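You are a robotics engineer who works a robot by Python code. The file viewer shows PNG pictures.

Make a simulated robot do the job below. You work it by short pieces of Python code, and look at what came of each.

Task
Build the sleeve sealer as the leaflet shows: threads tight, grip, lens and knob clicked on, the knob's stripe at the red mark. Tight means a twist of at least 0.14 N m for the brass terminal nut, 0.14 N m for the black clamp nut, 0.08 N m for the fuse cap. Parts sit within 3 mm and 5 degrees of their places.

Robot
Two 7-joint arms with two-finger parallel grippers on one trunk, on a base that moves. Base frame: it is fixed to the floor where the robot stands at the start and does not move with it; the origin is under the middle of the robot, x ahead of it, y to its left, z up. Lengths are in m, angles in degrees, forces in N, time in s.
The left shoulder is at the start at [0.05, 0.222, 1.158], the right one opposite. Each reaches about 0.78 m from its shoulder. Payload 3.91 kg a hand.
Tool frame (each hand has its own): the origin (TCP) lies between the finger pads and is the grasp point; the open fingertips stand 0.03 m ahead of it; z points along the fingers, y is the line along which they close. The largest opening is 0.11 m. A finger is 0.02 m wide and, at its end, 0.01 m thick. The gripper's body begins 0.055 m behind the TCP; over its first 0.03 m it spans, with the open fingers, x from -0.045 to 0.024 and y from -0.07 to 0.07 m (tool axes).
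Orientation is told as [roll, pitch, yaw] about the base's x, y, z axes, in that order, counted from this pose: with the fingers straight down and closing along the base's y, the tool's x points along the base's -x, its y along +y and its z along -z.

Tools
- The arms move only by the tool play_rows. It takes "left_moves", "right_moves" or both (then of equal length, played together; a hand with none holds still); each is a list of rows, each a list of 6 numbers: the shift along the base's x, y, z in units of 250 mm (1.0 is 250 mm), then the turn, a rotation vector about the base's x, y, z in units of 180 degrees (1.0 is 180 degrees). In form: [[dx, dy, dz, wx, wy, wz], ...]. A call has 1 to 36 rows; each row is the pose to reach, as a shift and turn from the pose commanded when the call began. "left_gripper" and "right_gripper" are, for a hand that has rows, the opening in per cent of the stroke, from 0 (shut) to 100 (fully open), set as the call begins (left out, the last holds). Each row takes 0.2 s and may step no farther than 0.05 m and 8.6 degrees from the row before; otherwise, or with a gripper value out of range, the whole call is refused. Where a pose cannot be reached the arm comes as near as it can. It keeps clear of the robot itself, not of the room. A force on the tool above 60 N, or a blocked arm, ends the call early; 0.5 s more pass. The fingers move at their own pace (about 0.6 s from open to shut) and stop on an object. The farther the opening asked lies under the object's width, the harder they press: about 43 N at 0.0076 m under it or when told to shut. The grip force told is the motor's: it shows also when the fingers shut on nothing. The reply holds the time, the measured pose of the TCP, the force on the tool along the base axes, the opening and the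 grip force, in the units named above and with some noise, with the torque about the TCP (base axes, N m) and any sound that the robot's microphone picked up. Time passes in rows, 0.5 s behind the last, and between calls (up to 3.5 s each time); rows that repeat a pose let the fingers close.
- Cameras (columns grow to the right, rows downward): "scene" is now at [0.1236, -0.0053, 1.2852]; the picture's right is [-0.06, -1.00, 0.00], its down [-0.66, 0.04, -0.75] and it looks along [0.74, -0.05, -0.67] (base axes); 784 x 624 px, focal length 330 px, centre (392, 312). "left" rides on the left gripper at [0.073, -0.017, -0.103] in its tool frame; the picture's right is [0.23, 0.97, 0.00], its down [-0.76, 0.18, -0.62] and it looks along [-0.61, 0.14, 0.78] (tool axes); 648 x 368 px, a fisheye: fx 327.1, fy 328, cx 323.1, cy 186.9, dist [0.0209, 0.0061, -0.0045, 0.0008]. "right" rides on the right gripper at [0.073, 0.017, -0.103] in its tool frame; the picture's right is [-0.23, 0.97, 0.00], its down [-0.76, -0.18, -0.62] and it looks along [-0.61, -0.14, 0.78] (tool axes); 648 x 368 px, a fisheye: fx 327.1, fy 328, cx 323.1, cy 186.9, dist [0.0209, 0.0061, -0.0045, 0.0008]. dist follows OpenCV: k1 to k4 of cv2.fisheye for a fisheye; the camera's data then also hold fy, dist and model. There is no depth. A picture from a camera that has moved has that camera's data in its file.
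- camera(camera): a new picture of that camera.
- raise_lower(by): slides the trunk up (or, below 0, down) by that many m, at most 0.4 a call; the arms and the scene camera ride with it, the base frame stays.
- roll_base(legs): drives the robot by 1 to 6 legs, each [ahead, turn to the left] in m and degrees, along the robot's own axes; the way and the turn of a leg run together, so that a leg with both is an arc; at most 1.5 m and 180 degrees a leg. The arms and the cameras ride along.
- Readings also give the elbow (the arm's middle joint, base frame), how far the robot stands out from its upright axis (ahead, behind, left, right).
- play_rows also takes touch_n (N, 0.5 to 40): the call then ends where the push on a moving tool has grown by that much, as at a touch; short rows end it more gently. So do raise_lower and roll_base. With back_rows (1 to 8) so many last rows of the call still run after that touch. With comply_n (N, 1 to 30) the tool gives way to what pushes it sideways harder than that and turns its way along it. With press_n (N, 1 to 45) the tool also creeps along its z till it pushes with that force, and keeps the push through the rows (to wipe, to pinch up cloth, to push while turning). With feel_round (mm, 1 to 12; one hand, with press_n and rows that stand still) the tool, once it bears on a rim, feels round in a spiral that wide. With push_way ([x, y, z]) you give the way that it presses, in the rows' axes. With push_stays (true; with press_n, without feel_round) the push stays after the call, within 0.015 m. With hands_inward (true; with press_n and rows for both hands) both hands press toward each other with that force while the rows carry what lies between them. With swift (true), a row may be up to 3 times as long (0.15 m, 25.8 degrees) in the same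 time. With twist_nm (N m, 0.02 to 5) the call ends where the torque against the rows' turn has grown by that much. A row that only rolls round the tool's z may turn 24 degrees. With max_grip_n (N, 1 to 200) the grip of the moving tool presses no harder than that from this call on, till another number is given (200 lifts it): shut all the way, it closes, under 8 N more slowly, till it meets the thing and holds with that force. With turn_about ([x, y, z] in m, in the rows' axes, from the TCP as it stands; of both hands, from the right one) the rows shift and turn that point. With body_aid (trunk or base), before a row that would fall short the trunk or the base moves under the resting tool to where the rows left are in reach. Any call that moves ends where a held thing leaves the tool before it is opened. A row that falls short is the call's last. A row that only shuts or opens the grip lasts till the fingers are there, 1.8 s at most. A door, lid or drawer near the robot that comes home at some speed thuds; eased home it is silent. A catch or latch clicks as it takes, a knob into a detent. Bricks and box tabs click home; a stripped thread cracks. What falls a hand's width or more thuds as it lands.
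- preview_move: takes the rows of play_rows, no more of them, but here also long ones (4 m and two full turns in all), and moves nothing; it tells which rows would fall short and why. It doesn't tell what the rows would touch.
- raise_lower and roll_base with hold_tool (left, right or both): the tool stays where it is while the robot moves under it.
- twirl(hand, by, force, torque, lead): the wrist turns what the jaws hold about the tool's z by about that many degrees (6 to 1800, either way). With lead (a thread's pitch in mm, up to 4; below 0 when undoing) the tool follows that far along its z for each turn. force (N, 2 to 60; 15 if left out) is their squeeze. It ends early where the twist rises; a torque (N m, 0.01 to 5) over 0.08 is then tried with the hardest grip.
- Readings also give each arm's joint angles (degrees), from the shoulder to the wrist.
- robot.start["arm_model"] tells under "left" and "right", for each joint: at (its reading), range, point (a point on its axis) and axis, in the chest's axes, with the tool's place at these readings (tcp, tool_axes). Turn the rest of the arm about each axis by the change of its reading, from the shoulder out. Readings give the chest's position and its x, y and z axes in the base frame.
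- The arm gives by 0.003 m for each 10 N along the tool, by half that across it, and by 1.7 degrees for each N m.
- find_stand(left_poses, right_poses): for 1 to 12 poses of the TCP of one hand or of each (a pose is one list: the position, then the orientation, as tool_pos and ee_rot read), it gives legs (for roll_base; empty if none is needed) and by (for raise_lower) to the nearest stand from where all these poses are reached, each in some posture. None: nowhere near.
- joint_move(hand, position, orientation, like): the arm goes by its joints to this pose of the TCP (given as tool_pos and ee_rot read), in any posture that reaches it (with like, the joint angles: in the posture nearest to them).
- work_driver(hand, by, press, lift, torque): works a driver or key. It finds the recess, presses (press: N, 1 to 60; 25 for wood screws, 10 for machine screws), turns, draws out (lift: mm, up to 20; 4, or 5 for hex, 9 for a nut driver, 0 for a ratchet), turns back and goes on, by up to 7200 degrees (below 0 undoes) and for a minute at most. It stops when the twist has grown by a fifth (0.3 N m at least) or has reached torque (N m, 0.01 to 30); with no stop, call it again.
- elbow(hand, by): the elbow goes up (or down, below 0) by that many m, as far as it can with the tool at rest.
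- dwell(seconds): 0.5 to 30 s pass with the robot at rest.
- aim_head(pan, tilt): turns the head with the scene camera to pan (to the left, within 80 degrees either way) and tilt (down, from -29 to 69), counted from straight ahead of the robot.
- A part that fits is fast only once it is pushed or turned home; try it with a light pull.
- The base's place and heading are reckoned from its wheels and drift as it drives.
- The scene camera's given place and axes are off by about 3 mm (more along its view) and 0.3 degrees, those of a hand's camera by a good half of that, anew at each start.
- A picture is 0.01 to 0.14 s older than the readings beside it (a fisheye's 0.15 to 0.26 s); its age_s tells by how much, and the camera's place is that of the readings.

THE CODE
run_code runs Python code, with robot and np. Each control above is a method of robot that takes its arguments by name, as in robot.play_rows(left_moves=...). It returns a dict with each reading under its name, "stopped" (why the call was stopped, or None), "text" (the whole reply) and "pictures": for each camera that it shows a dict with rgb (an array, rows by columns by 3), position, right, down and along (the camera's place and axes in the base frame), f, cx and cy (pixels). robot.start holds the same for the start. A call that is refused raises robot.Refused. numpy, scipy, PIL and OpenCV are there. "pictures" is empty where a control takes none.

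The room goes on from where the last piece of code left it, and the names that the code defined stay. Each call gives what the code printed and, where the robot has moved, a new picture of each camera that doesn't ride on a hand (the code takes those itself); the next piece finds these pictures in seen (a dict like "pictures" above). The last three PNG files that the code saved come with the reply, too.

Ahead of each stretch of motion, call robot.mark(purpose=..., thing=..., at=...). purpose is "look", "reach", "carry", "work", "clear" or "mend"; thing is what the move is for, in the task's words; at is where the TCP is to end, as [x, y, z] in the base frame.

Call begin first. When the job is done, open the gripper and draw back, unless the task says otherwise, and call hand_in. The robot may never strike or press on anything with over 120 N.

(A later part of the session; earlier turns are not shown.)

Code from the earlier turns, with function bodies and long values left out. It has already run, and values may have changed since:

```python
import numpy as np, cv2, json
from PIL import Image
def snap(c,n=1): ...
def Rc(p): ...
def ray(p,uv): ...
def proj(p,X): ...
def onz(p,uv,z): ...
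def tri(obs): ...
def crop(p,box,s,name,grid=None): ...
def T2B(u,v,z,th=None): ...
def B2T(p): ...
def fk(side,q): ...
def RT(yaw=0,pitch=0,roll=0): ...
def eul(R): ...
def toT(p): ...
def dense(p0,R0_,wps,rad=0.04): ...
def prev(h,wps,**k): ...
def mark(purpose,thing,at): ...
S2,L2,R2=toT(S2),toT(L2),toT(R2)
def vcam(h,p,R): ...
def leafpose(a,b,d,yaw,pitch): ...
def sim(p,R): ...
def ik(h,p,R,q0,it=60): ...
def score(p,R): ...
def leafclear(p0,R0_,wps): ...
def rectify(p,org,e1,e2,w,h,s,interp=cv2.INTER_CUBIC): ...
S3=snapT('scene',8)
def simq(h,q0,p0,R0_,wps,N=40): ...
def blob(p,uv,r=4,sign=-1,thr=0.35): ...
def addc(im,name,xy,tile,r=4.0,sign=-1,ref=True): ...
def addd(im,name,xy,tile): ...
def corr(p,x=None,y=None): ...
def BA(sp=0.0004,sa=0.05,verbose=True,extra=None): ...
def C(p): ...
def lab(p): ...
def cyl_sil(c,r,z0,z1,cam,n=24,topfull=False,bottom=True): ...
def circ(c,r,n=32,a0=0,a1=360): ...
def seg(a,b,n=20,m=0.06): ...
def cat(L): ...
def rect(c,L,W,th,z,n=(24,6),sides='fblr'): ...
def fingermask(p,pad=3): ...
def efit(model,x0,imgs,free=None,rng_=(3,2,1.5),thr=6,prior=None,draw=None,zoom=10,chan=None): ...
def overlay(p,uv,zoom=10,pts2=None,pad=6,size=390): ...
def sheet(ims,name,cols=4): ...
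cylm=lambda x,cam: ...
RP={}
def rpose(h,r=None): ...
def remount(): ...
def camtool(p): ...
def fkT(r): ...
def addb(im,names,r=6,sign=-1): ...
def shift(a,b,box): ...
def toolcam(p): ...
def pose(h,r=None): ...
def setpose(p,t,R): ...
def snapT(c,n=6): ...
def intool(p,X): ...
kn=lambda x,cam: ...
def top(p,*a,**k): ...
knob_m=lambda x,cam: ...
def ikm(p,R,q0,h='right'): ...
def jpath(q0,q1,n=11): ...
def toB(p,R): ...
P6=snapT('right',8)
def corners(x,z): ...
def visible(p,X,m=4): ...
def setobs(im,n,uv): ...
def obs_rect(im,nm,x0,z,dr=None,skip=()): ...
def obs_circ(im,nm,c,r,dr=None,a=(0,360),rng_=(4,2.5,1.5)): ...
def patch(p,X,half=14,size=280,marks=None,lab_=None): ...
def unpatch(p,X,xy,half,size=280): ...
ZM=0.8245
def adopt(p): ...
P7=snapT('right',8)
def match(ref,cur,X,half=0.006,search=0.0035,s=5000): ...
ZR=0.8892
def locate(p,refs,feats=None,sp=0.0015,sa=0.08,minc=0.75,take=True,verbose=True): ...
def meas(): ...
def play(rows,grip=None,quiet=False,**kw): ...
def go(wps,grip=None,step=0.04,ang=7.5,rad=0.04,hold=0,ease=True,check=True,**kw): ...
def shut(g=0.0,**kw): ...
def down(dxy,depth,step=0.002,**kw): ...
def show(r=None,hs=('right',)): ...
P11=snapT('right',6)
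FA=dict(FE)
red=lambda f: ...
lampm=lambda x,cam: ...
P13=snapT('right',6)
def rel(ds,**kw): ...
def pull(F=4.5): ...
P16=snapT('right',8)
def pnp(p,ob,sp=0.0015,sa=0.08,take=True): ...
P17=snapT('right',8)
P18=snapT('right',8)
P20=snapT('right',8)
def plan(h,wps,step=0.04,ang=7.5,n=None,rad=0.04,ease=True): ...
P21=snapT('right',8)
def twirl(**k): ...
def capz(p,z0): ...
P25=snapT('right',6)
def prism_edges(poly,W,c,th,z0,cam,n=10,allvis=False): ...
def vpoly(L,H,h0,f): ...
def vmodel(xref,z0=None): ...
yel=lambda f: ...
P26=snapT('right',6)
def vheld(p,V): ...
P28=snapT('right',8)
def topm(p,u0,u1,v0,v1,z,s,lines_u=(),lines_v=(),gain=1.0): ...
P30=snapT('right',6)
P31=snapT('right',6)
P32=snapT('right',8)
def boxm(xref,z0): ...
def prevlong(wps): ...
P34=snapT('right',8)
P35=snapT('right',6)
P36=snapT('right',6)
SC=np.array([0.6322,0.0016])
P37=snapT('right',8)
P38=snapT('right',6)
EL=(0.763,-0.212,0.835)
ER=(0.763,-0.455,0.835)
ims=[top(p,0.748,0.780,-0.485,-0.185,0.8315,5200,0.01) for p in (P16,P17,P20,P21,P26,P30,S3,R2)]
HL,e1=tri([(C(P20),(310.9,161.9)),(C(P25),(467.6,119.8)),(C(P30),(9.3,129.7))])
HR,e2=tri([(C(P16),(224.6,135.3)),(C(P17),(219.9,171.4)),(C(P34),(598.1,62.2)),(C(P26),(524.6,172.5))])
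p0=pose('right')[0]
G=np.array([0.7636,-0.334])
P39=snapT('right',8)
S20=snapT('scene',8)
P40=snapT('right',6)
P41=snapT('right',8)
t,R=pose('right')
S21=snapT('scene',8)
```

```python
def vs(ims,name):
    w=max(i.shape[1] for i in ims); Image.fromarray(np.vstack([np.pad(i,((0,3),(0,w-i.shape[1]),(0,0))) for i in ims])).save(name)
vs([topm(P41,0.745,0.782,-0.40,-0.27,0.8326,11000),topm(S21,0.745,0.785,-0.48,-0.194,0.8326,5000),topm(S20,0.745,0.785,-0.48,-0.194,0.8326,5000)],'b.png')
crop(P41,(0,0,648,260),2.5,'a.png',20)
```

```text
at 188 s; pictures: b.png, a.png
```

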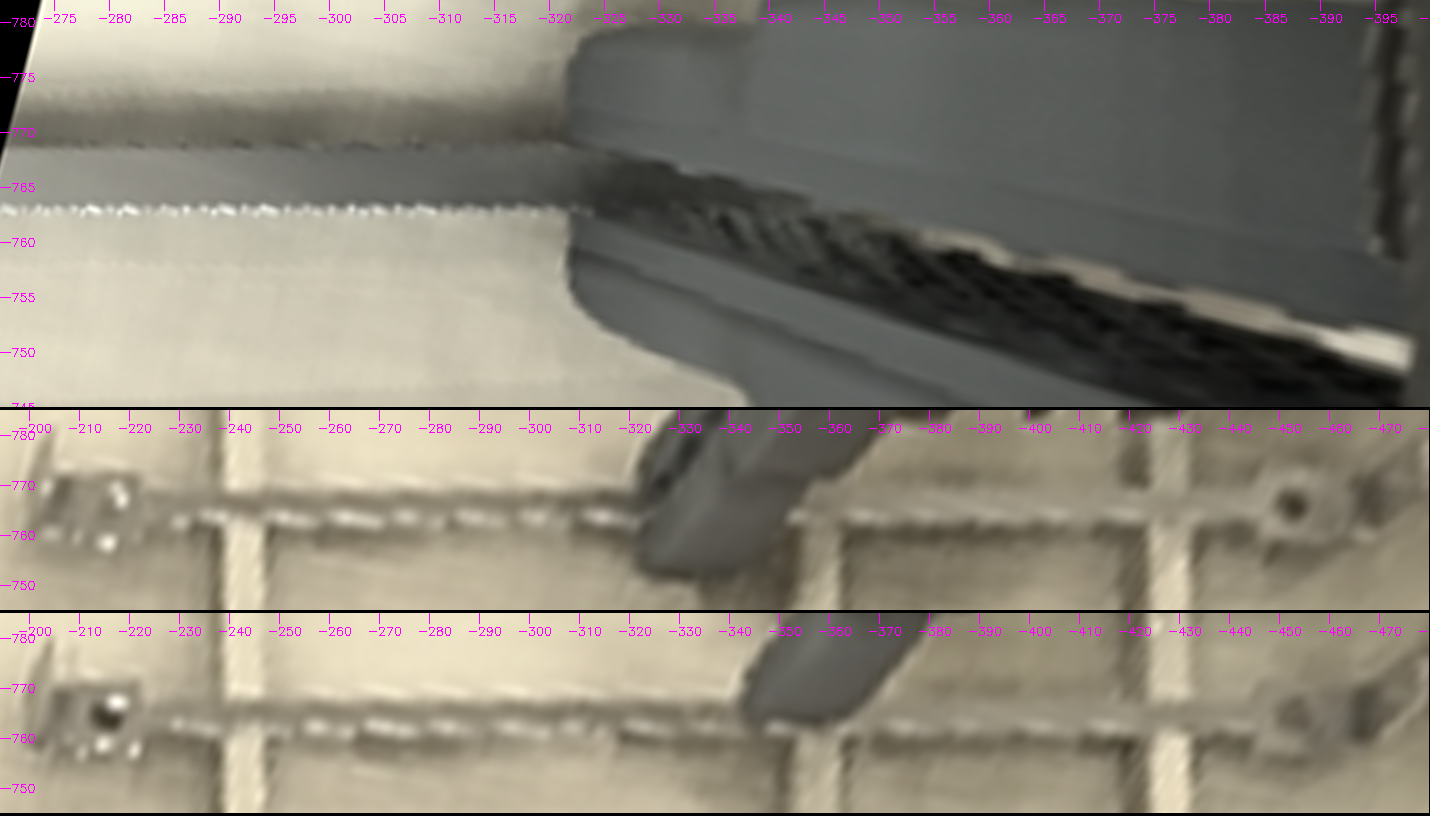

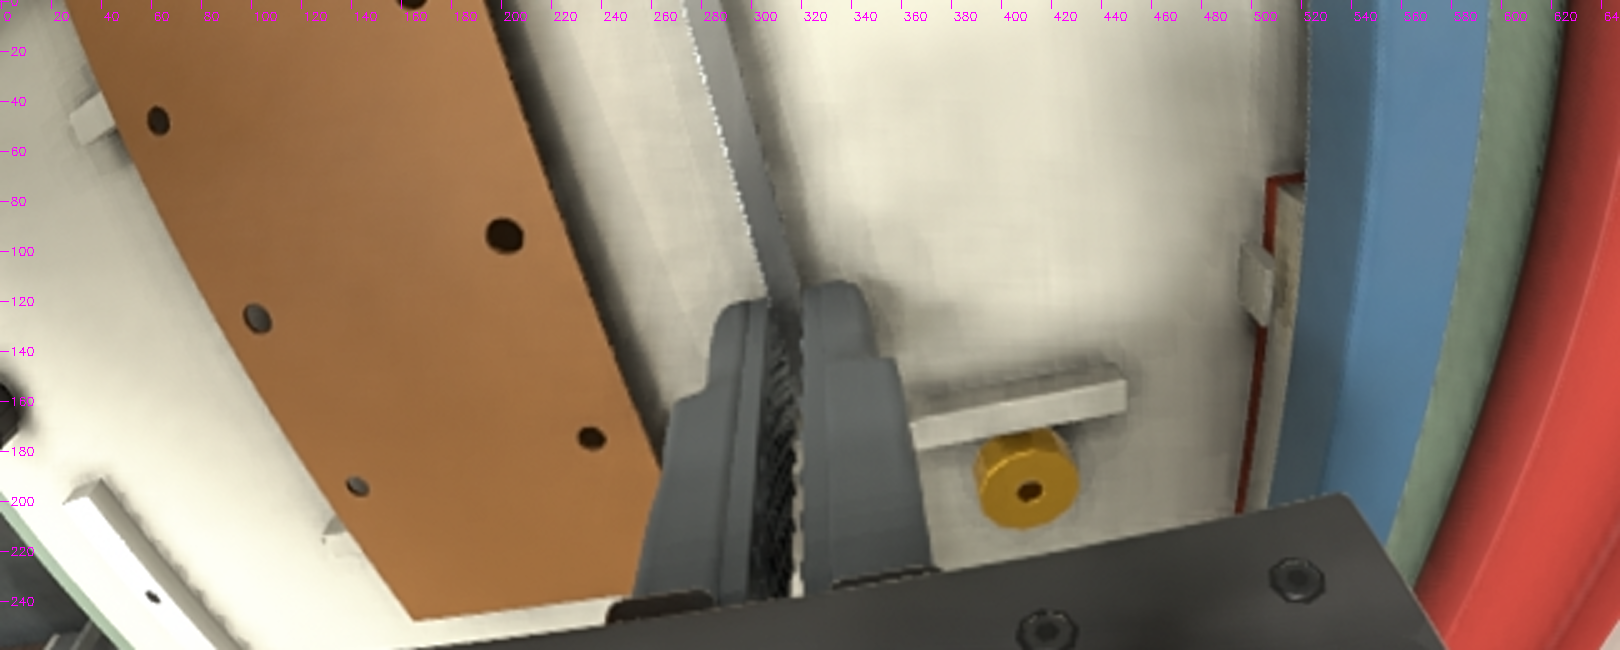

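```python
HOLD=np.array([-0.0011,-0.0002,0.0274]); t,R=pose('right')
POST={'L':np.array([0.6324,0.1197]),'R':np.array([0.6321,-0.1165])}
Rk=RT(-90.07); aim=np.r_[0.63225,0.0016,0.9045]-Rk@HOLD
mark('carry','heating element',aim-[0,0,0.013])
go([((t[0],t[1],0.965),None),((aim[0],aim[1],0.965),Rk),(aim,Rk)],rad=0.03)
P42=snapT('right',8); r_=locate(P42,[P37,P38,P6,P7,P13,P25,P28,P32],FA); t,R=pose('right'); bb=t+R@HOLD; print('element centre bottom',bb*1000,eul(R))
S22=snapT('scene',12); L5=snapT('left',12)
crop(P42,(0,0,648,260),2.5,'a.png',20)
zt=bb[2]+0.0013
vs([topm(P42,0.585,0.68,-0.07,0.075,ZR,9000,[SC[0]-0.0103,SC[0]+0.0103],[SC[1]+0.045,SC[1]-0.045,SC[1]+0.06]),topm(P42,0.62,0.645,-0.07,0.075,zt,9000,[bb[0]-0.003,bb[0]+0.003],[])],'b.png')
hs=[t+R@(HOLD+[s*0.118,0,-0.0013]) for s in (1,-1)]
ims=[]
for p,hh,k in ((S22,hs[0],'L'),(S22,hs[1],'R'),(L5,hs[0],'L')):
    ims.append(patch(p,hh-[0,0,0.005],half=16,size=520,marks=[hh,np.r_[POST[k],0.8998],np.r_[POST[k],0.8865]]))
sheet(ims,'c.png',3)
```

```text
t 191.1 T [630.4   0.5 932. ] ypr [-90.1  -0.1   0. ] rd [-1.6 -1.7  0.2] F [1.3 0.  0.1] M [ 0.013 -0.034 -0.01 ] open 0.0047 grip 42.5 q [81, 10, -88, 106, -99, 93, 6]
locate: shift [ 0.14  1.52 -0.03] sd [0.29 0.3  0.34] res {'rBbr': 0.1, 'rFfl': 0.1}
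element centre bottom [630.33606496   0.98567965 904.51478028] [-90.0502402   -0.11103001   0.01920944]
at 191 s; pictures: scene, a.png, b.png, c.png
```

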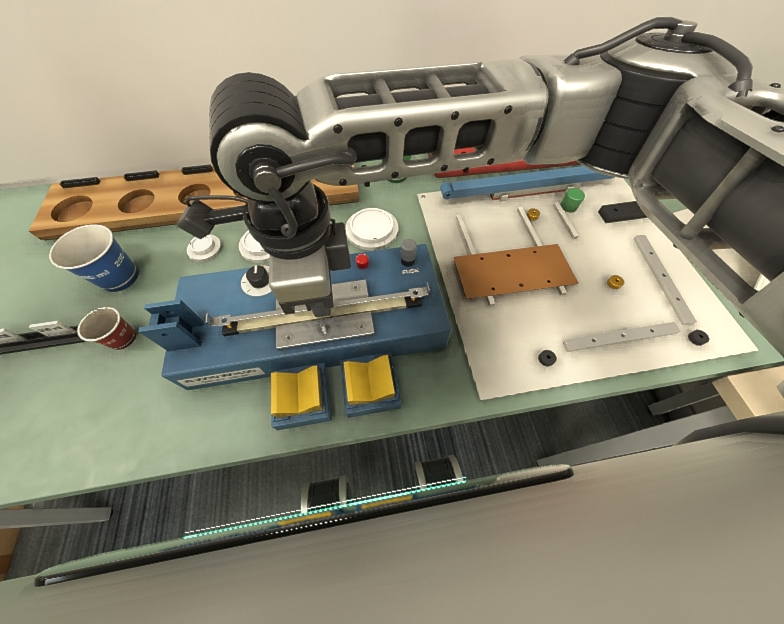

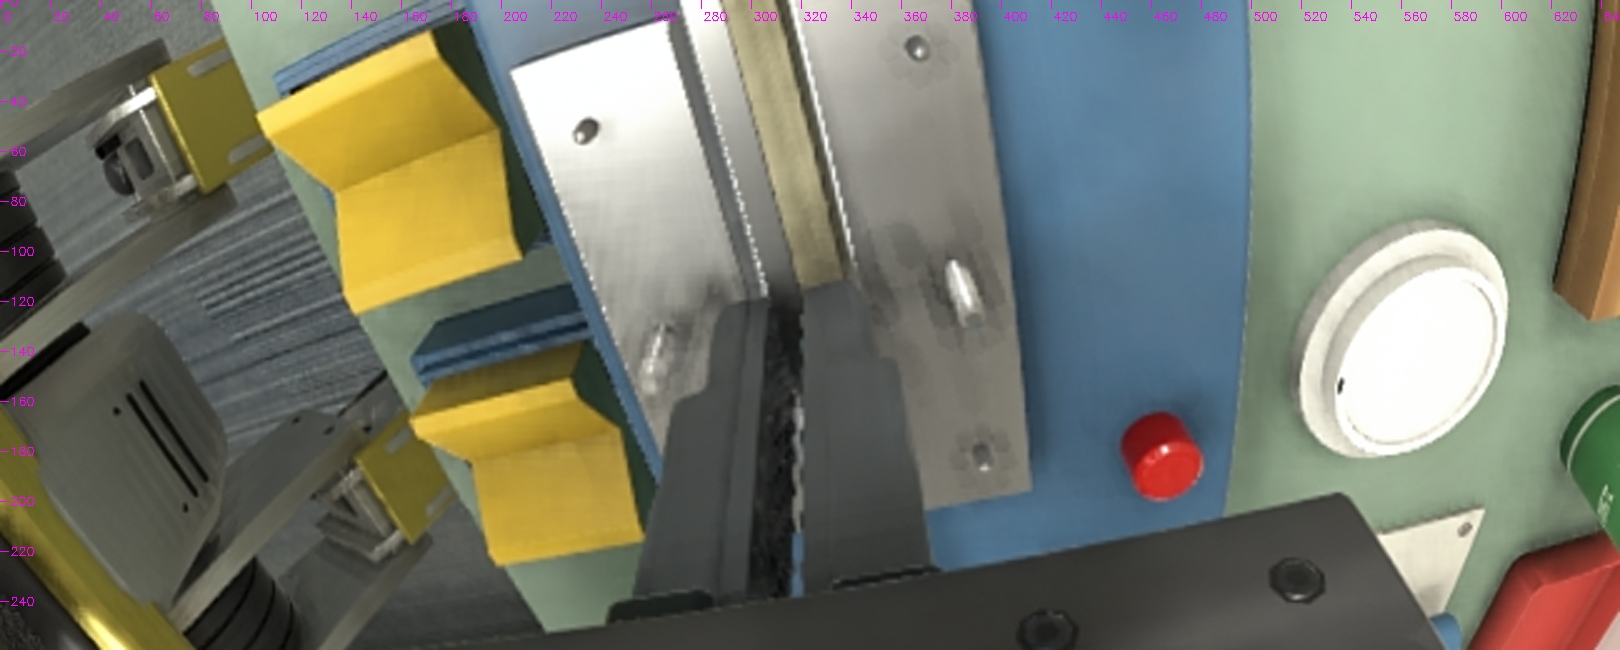

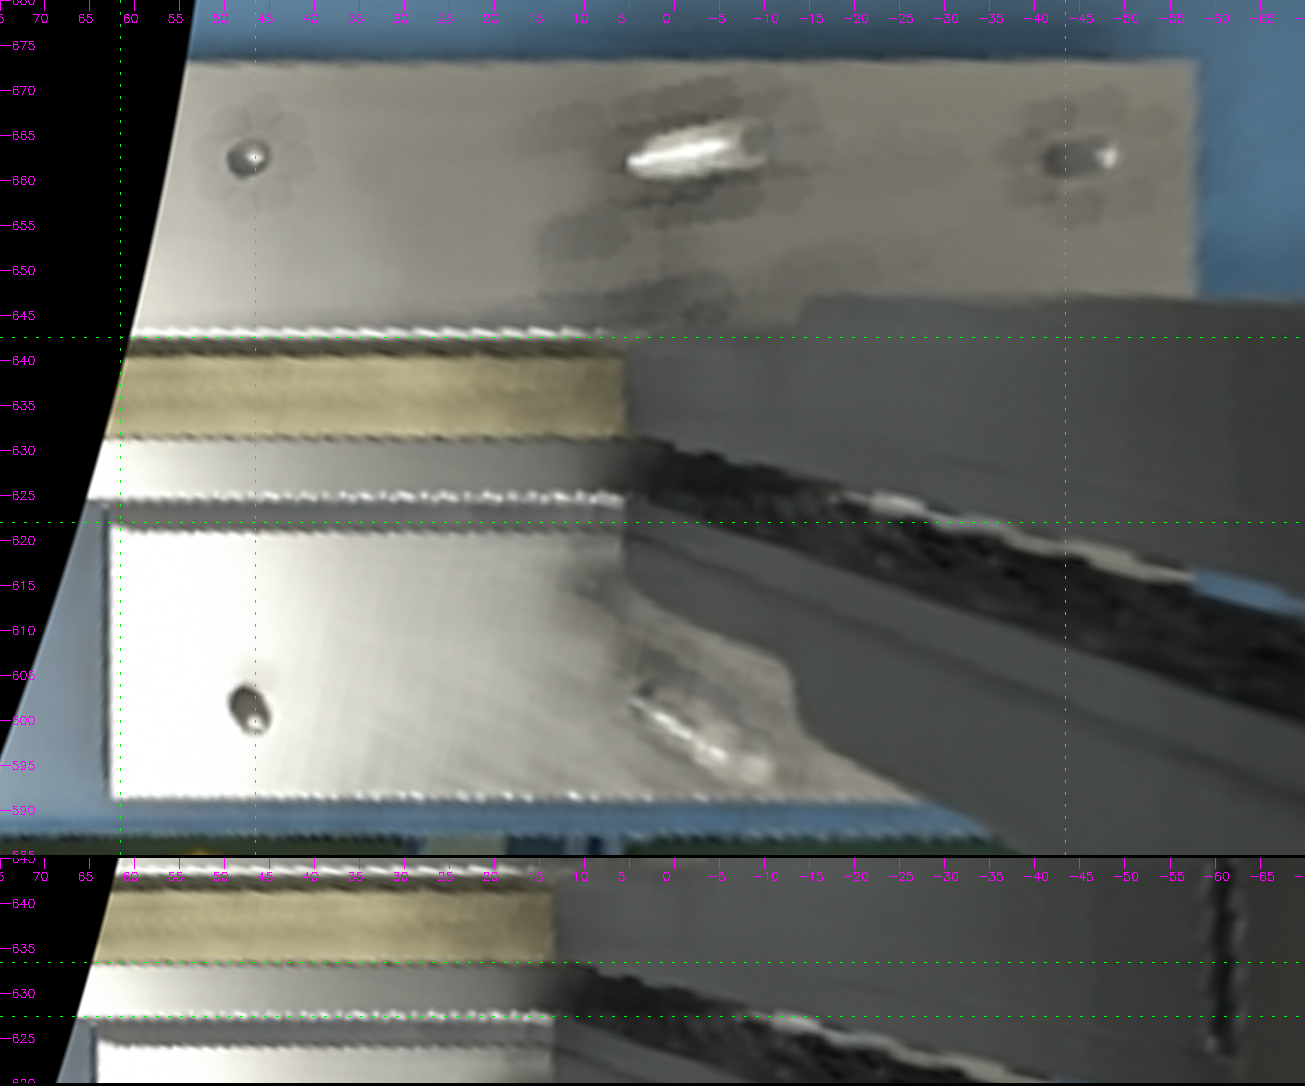

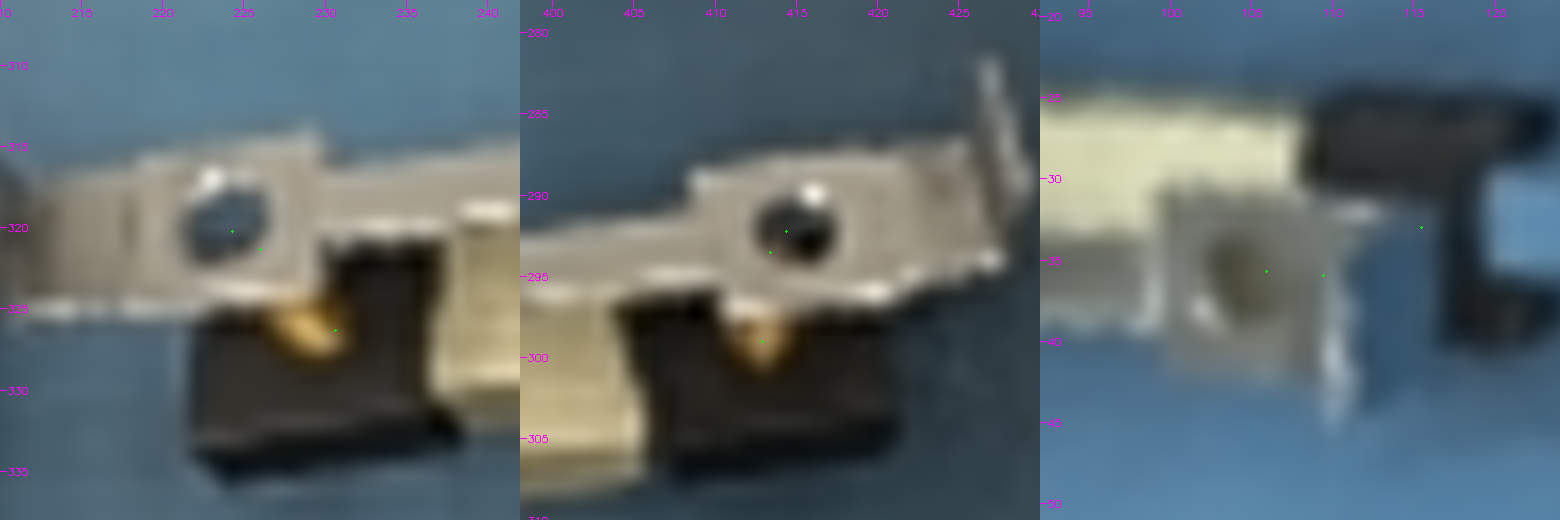

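```python
d=(0.0019,0.0013)
r=rel([(d[0],d[1],-0.001),(d[0],d[1],-0.0025)]+[(d[0],d[1],-z) for z in np.arange(0.004,0.0171,0.0015)],touch_n=2.2)
P43=snapT('right',8); r_=locate(P43,[P42,P37,P38],FA); t,R=pose('right'); bb=t+R@HOLD; print('element centre bottom',bb*1000,eul(R))
S23=snapT('scene',12); L6=snapT('left',12)
hs=[t+R@(HOLD+[s*0.118,0,-0.0013]) for s in (1,-1)]
ims=[]
for p,hh,k in ((S23,hs[0],'L'),(S23,hs[1],'R'),(L6,hs[0],'L')):
    ims.append(patch(p,hh,half=16,size=520,marks=[hh,np.r_[POST[k],0.8998],np.r_[POST[k],0.8865]]))
sheet(ims,'c.png',3)
```

```text
t 193.8 T [631.3   1.9 919.9] ypr [-90.1  -0.1   0.1] rd [-0.4  0.2 -0. ] F [ 0.5 -0.1 -0.4] M [-0.003  0.031 -0.01 ] open 0.0047 grip 43.1 q [80, 10, -89, 105, -100, 92, 5]
STOPPED: stopped in row 11 (right hand): the force on the tool changed by as much as was asked; the commanded pose now lies on the row's line, as far along as the tool got
  > stopped in row 11 (right hand): the force on the tool changed by as much as was asked; the commanded pose now lies on the row's line, as far along as the tool got
locate: too few ['rFfl']
element centre bottom [631.17450816   0.89368216 892.51772562] [-90.05803027  -0.10451995   0.06957699]
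at 194 s; pictures: scene, c.png
```

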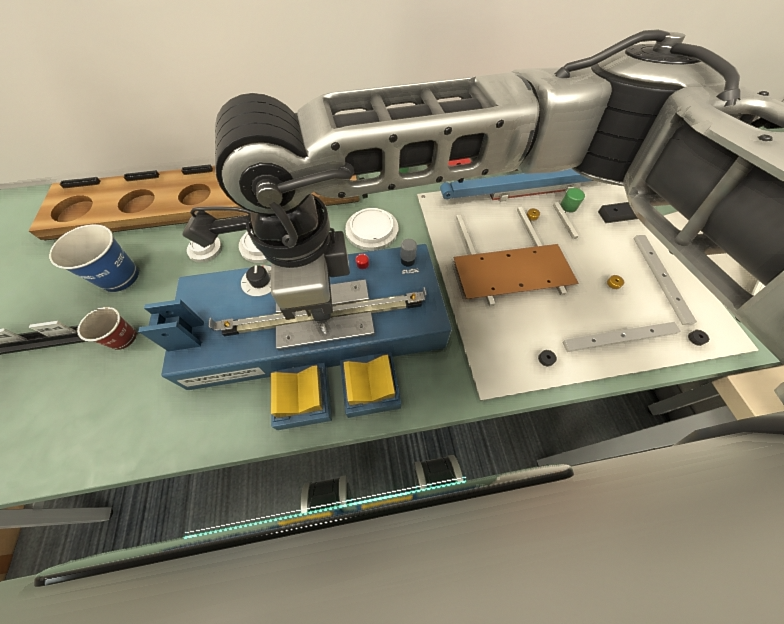

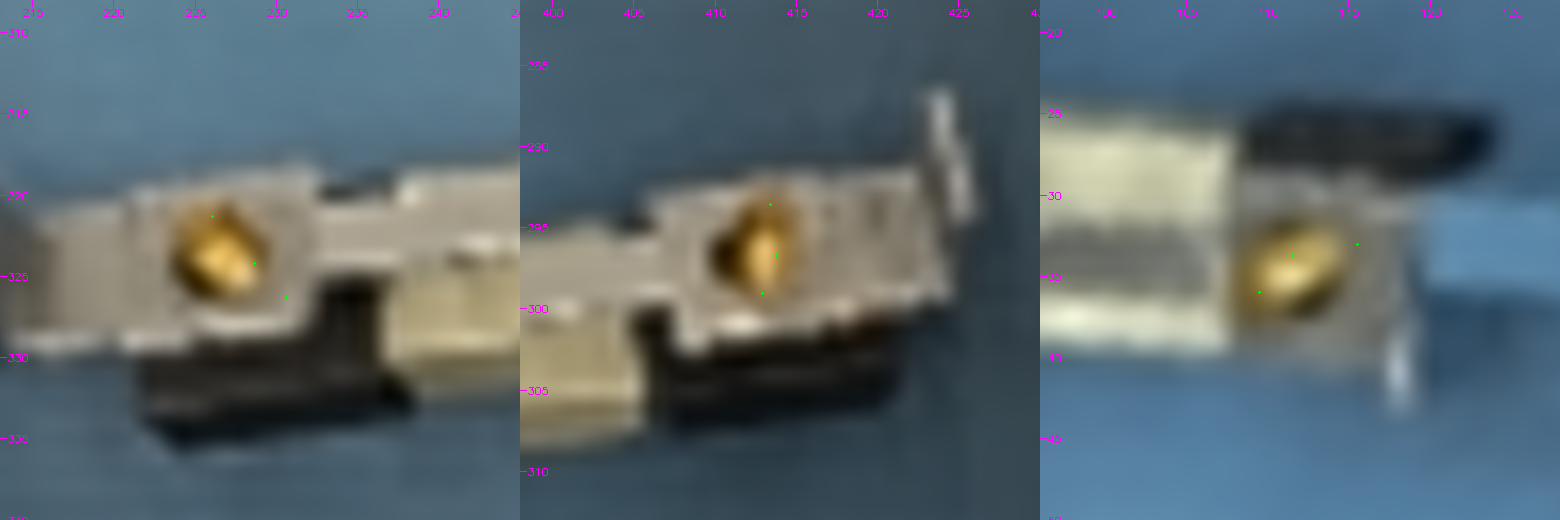

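```python
mark('clear','heating element',(0.632,0.002,0.921))
rel([(0,0,0.0006)],grip=0.014)
S24=snapT('scene',12); L7=snapT('left',12); P44=snapT('right',6)
ims=[]
for p,k in ((S24,'L'),(S24,'R'),(L7,'L')):
    ims.append(patch(p,np.r_[POST[k],0.892],half=16,size=520,marks=[np.r_[POST[k],0.8998],np.r_[POST[k],0.8865]]))
sheet(ims,'c.png',3)
dr=[]
x,info=efit(cylm,[0.6415,-0.446,0.0108,ZM,0.835],[P30,P31,P34,P35,P20,S3],draw=dr,rng_=(4,2,1.5),free=[0,1,2,4],chan=lambda f:f[...,2]); print('br1',x*1000,info); RP['br1']=x
x,info=efit(cylm,[0.8037,-0.3755,0.0108,ZM,0.835],[P41,P16,P20,R2],draw=dr,rng_=(4,2,1.5),free=[0,1,2,4],chan=lambda f:f[...,2]); print('br2',x*1000,info); RP['br2']=x
sheet(dr,'a.png',5)
print('tab top front corner',tri([(C(P16),(244.7,146.0)),(C(P17),(244.5,186.3)),(C(P26),(546.0,187.8)),(C(P20),(643.7,118.3))]))
print('tab top back corner',tri([(C(P26),(551.5,176.0)),(C(P20),(646.5,106.0)),(C(P34),(611.3,91.5))]))
print('tab base back corner',tri([(C(P16),(241.8,123.8)),(C(P26),(544.0,166.0)),(C(P34),(601.5,84.3))]))
```

```text
t 194.4 T [631.4   1.9 920.5] ypr [-90.1  -0.1   0.1] rd [-0.3  0.1 -0.6] F [-0.3 -0.   0.7] M [-0.031 -0.003 -0.02 ] open 0.0138 grip 0.0 q [80, 10, -89, 105, -100, 92, 5]
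br1 [ 642.49477035 -447.14096104   10.62200221  824.5         834.76611813] (238, 0.29)
br2 [ 804.15484235 -375.24112464    9.78525894  824.5         836.79295519] (170, 0.46)
tab top front corner (array([ 0.75786204, -0.46764371,  0.8438815 ]), [array([ 0. , -1.1]), array([-0.3, -0.8]), array([-0.2, -0.1]), array([0.3, 1.6])])
tab top back corner (array([ 0.7696206 , -0.46706717,  0.84464015]), [array([-0.2, -0.6]), array([1.5, 0.5]), array([-0.8, -1.3])])
tab base back corner (array([ 0.76979752, -0.4674251 ,  0.83432833]), [array([-0.8, -0.7]), array([0.8, 0.6]), array([-0.8, -0.4])])
at 194 s; pictures: scene, c.png, a.png
```

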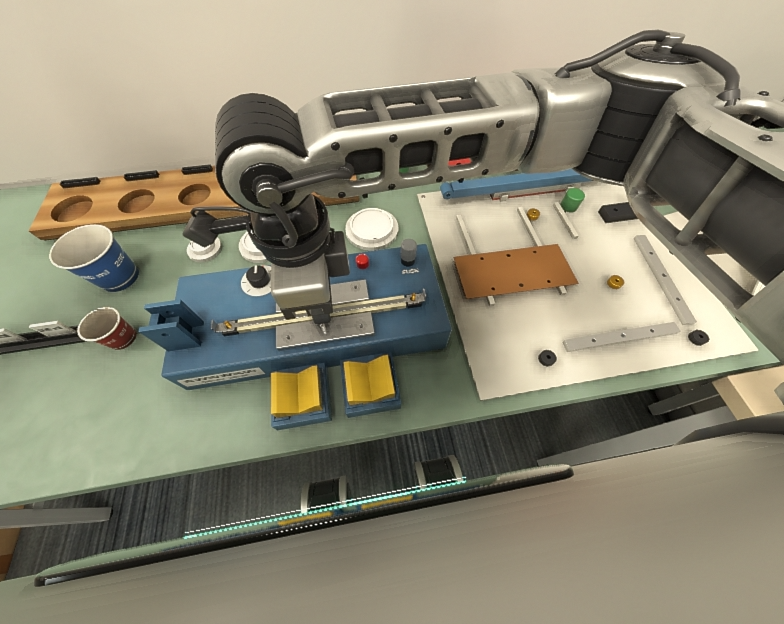

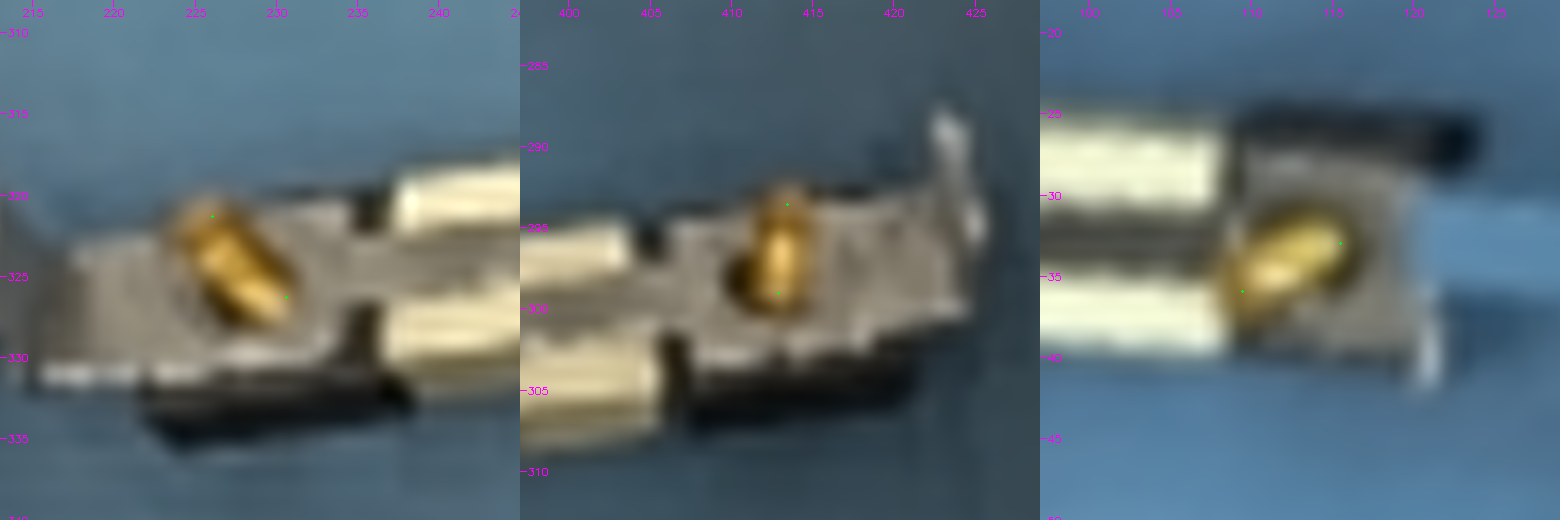

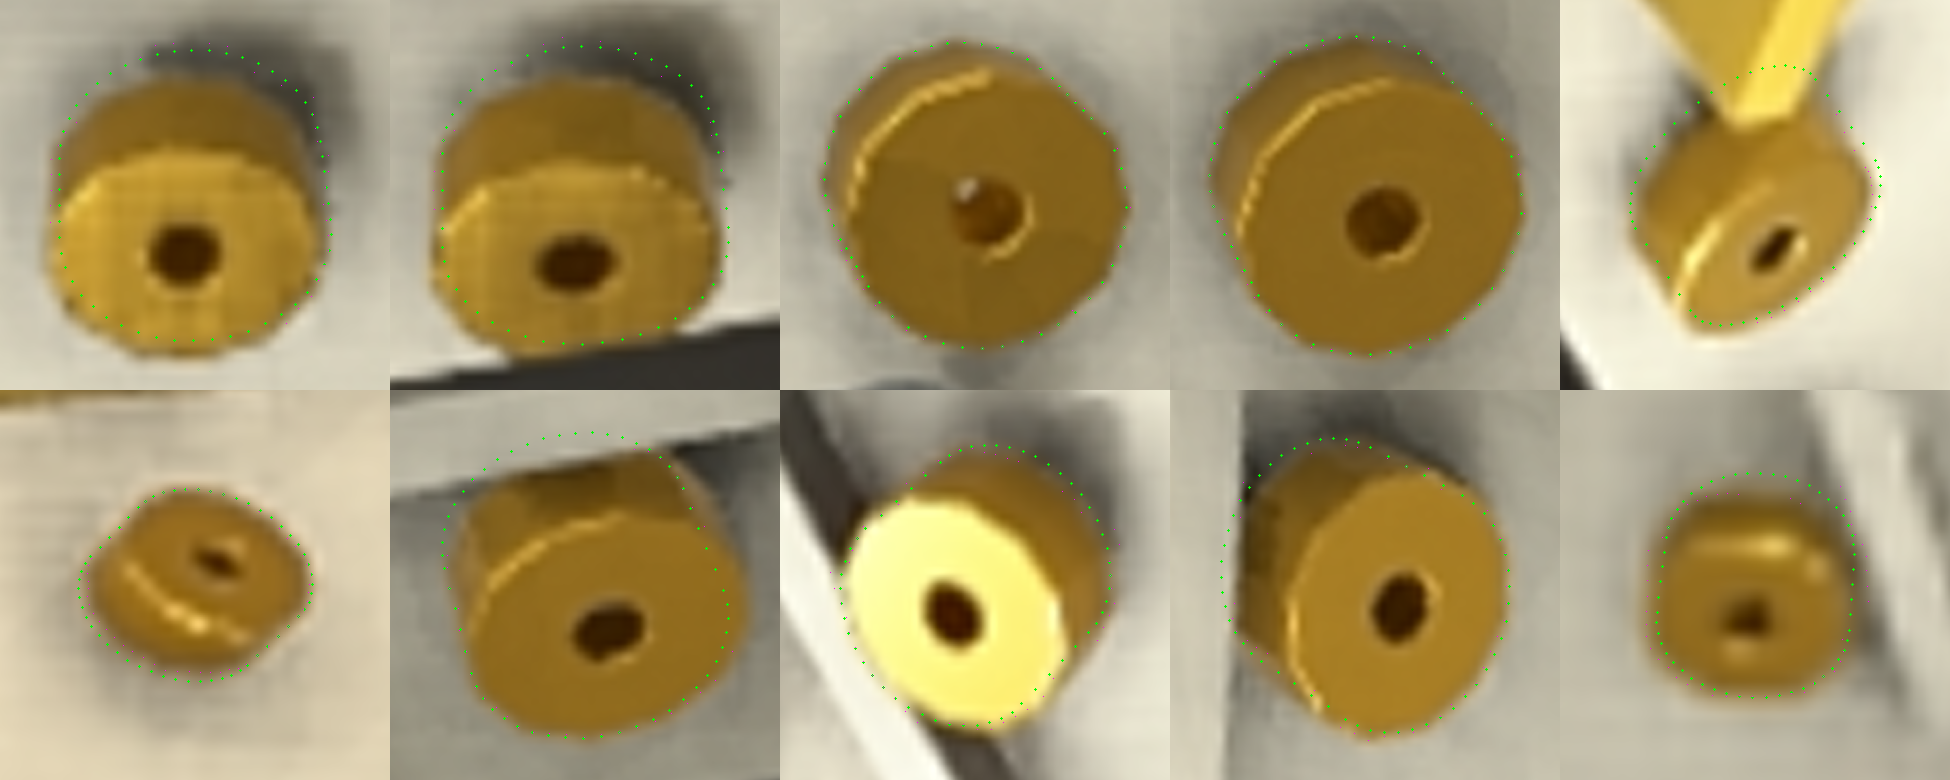

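```python
G=np.array([0.8040,-0.3752]); p0=pose('right')[0]
mark('reach','brass terminal nut',(G[0],G[1],0.860))
go([((p0[0],p0[1],0.968),None),((G[0],G[1],0.96),RT(-90)),((G[0],G[1],0.888),RT(-90))],rad=0.03,grip=0.014)
P45=snapT('right',8); r_=locate(P45,[P39,P41,P40,P20,P26],FA); t,R=pose('right'); print(t*1000,eul(R))
crop(P45,(0,0,648,260),2.5,'a.png',20)
vs([topm(P45,0.785,0.823,-0.395,-0.355,0.8352,20000),topm(P34,0.623,0.661,-0.466,-0.426,0.8352,20000)],'b.png')
```

```text
t 198.0 T [ 803.8 -374.3  887.3] ypr [-90.1  -0.1   0. ] rd [-0.1  0.4 -0.2] F [-0.3  0.1 -0.5] M [-0.037  0.018  0.01 ] open 0.0138 grip 0.1 q [75, 52, -82, 78, -98, 84, -64]
locate: shift [1.12 0.05 1.23] sd [0.35 0.33 0.46] res {'sh2': 0.2, 'sh3': 0.3, 'sh5': 0.2, 'sh6': 0.3, 'b1a': 0.2, 'b1b': 0.1, 'shfr': 0.2, 'stick': 1.7}
[ 804.81781366 -374.19764234  888.55287088] [-90.09042647  -0.08841766  -0.00341287]
at 198 s; pictures: scene, a.png, b.png
```

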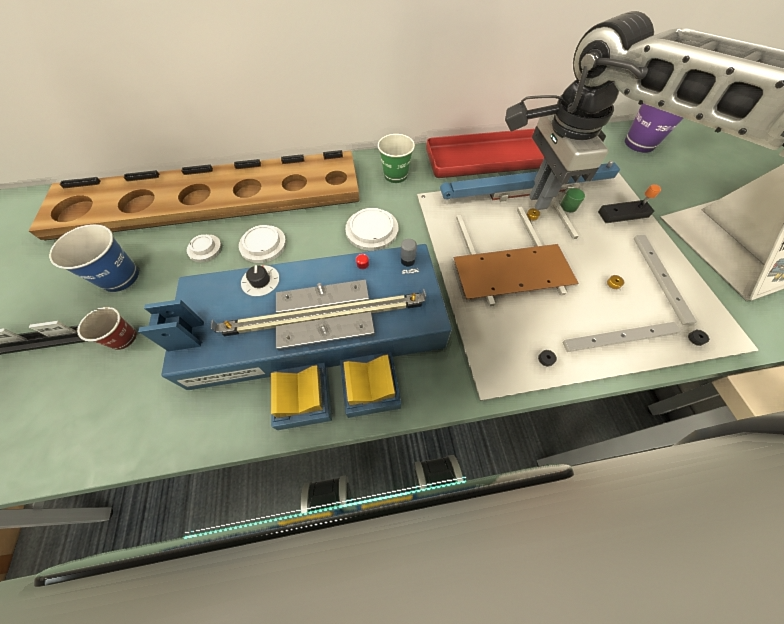

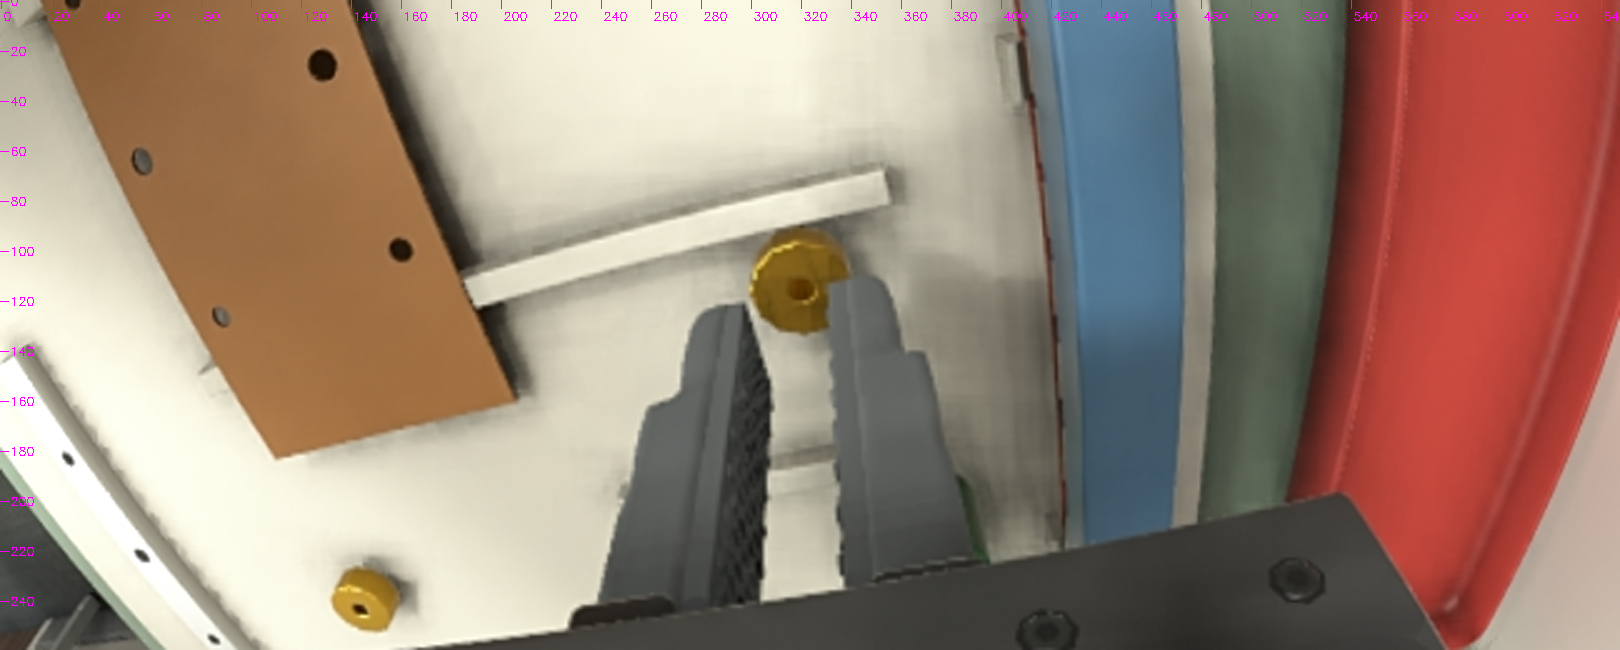

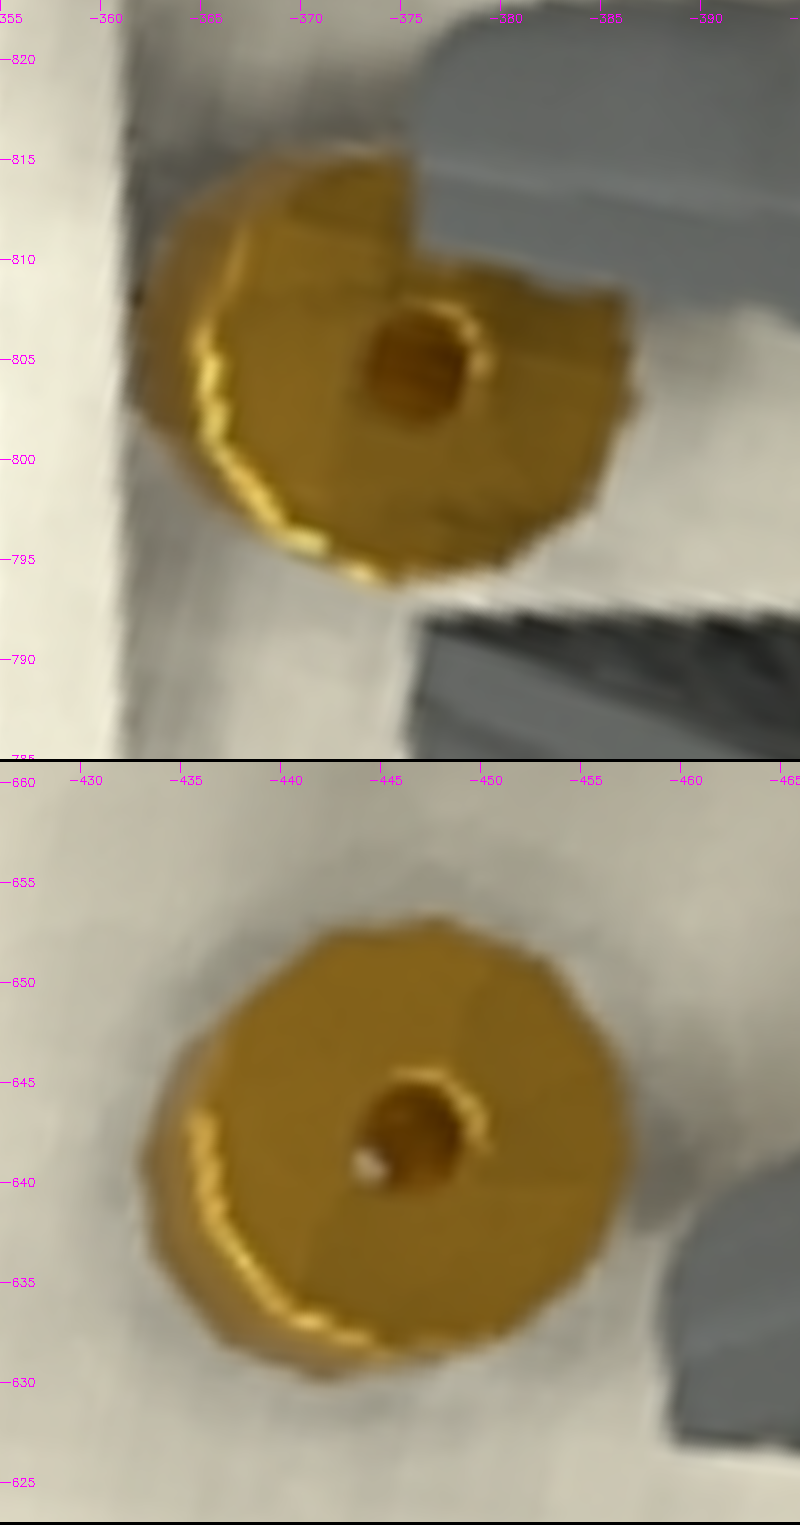

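```python
ZN=0.8352
G=np.array([0.8046,-0.3758])
go([((G[0]+0.0002,G[1],0.872),RT(-83)),((G[0]+0.0002,G[1],0.860),RT(-83))],step=0.01,grip=0.032)
shut()
P46=snapT('right',8); r_=locate(P46,[P45,P41],FA); t,R=pose('right'); print(t*1000,eul(R))
def nuthole(p,c,z=ZN):
    uv=blob(p,proj(C(p),np.array([c[0],c[1],z])),9,-1); return onz(C(p),uv,z),uv
X,uv=nuthole(P46,G); NH=intool(P46,X); print(X*1000,uv,'nut top in tool',NH*1000)
topm_=topm(P46,0.785,0.823,-0.395,-0.355,ZN,20000,[X[0]],[X[1]]); vs([topm_],'b.png')
```

```text
t 199.3 T [ 804.9 -375.2  861.3] ypr [-83.   -0.1   0.1] rd [-0.2 -0.5  0.4] F [-2.3 -0.   6.1] M [ 0.054 -0.033  0.   ] open 0.0316 grip 0.1 q [73, 51, -83, 76, -99, 81, -72]
t 199.9 T [ 804.4 -375.3  862.1] ypr [-83.   -0.    0.1] rd [-0.9  0.2  0.2] Fm [-0.2  0.1  6. ] M [ 0.048 -0.062  0.02 ] open 0.0202 grip 43.3 q [73, 51, -83, 76, -99, 81, -72]
locate: shift [ 2.14  0.47 -0.54] sd [0.35 0.28 0.42] res {'sh3': 0.5, 'sh5': 0.2, 'sh6': 0.2, 'b1b': 0.2, 'b1c': 0.3, 'br2': 2.7, 'shfr': 0.1}
[ 806.56156037 -374.92847435  861.6427536 ] [-82.97961091   0.01357529   0.07736823]
[ 806.46247676 -376.21259641  835.2       ] [319.487427   140.38837887] nut top in tool [-1.25611918 -0.29099602 26.44268313]
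at 200 s; pictures: scene, b.png
```

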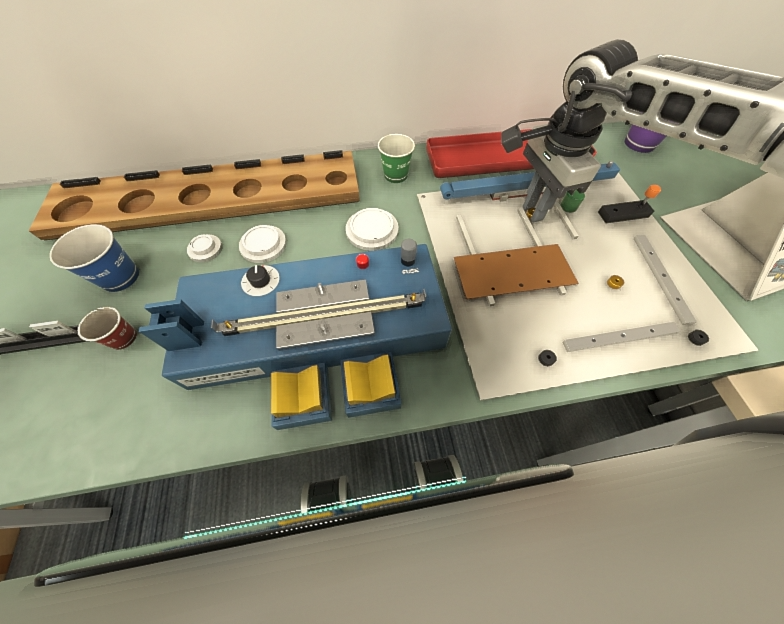

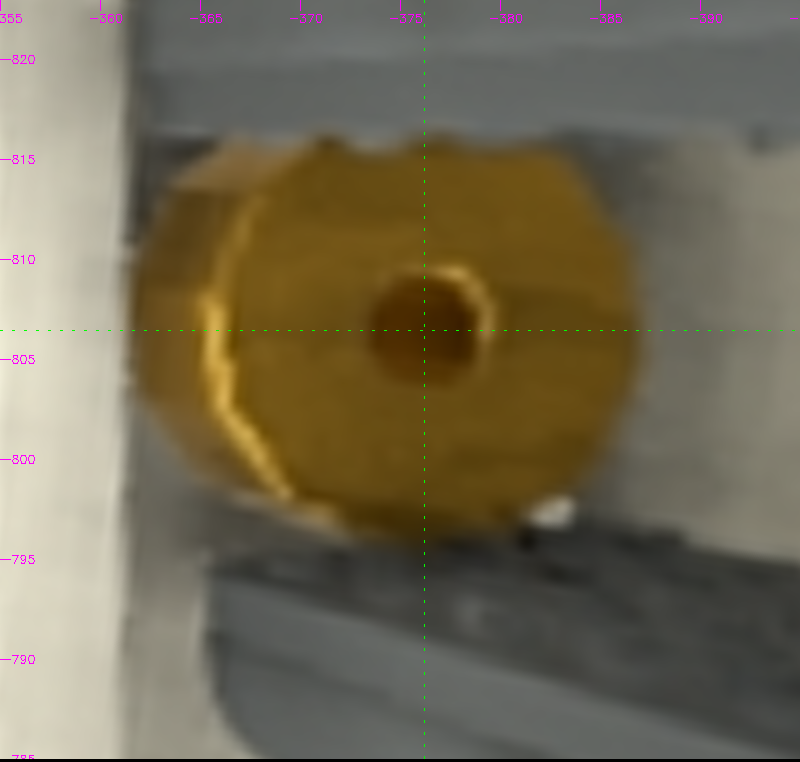

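```python
HOLD=np.array([NH[0],NH[1],NH[2]+0.0105])
Rk=RT(-72); aim=np.r_[POST['R'],0.910]-Rk@HOLD
mark('carry','brass terminal nut',aim-[0,0,0.011])
go([((t[0],t[1],0.975),None),((aim[0],aim[1],0.975),Rk),(aim,Rk)],rad=0.03)
P47=snapT('right',8); r_=locate(P47,[P37,P38,P25,P13,P18,P11,P39],FA); t,R=pose('right'); bb=t+R@HOLD; print('nut bottom',bb*1000,eul(R))
print('hole px',blob(P47,uv,9,-1),uv)
S25=snapT('scene',8)
mk=[bb,t+R@NH,np.r_[POST['R'],0.8998],np.r_[POST['R'],0.888]]
sheet([patch(P47,np.r_[POST['R'],0.905],half=40,size=700,marks=mk),patch(S25,np.r_[POST['R'],0.905],half=20,size=700,marks=mk)],'a.png',2)
crop(P47,(0,0,648,260),2.5,'b.png',20)
```

```text
t 203.0 T [ 631.6 -114.8  944.8] ypr [-72.    0.   -0.3] rd [-0.3  0.5 -0.6] F [ 0.1  0.1 -0.5] M [-0.005  0.022 -0.01 ] open 0.0202 grip 42.9 q [80, 33, -85, 122, -97, 94, -20]
locate: too few ['matfl']
nut bottom [ 631.52375681 -116.1205055   907.81644897] [-72.02947372   0.01637495  -0.33932244]
hole px [319.55073283 142.6271478 ] [319.487427   140.38837887]
at 203 s; pictures: scene, a.png, b.png
```

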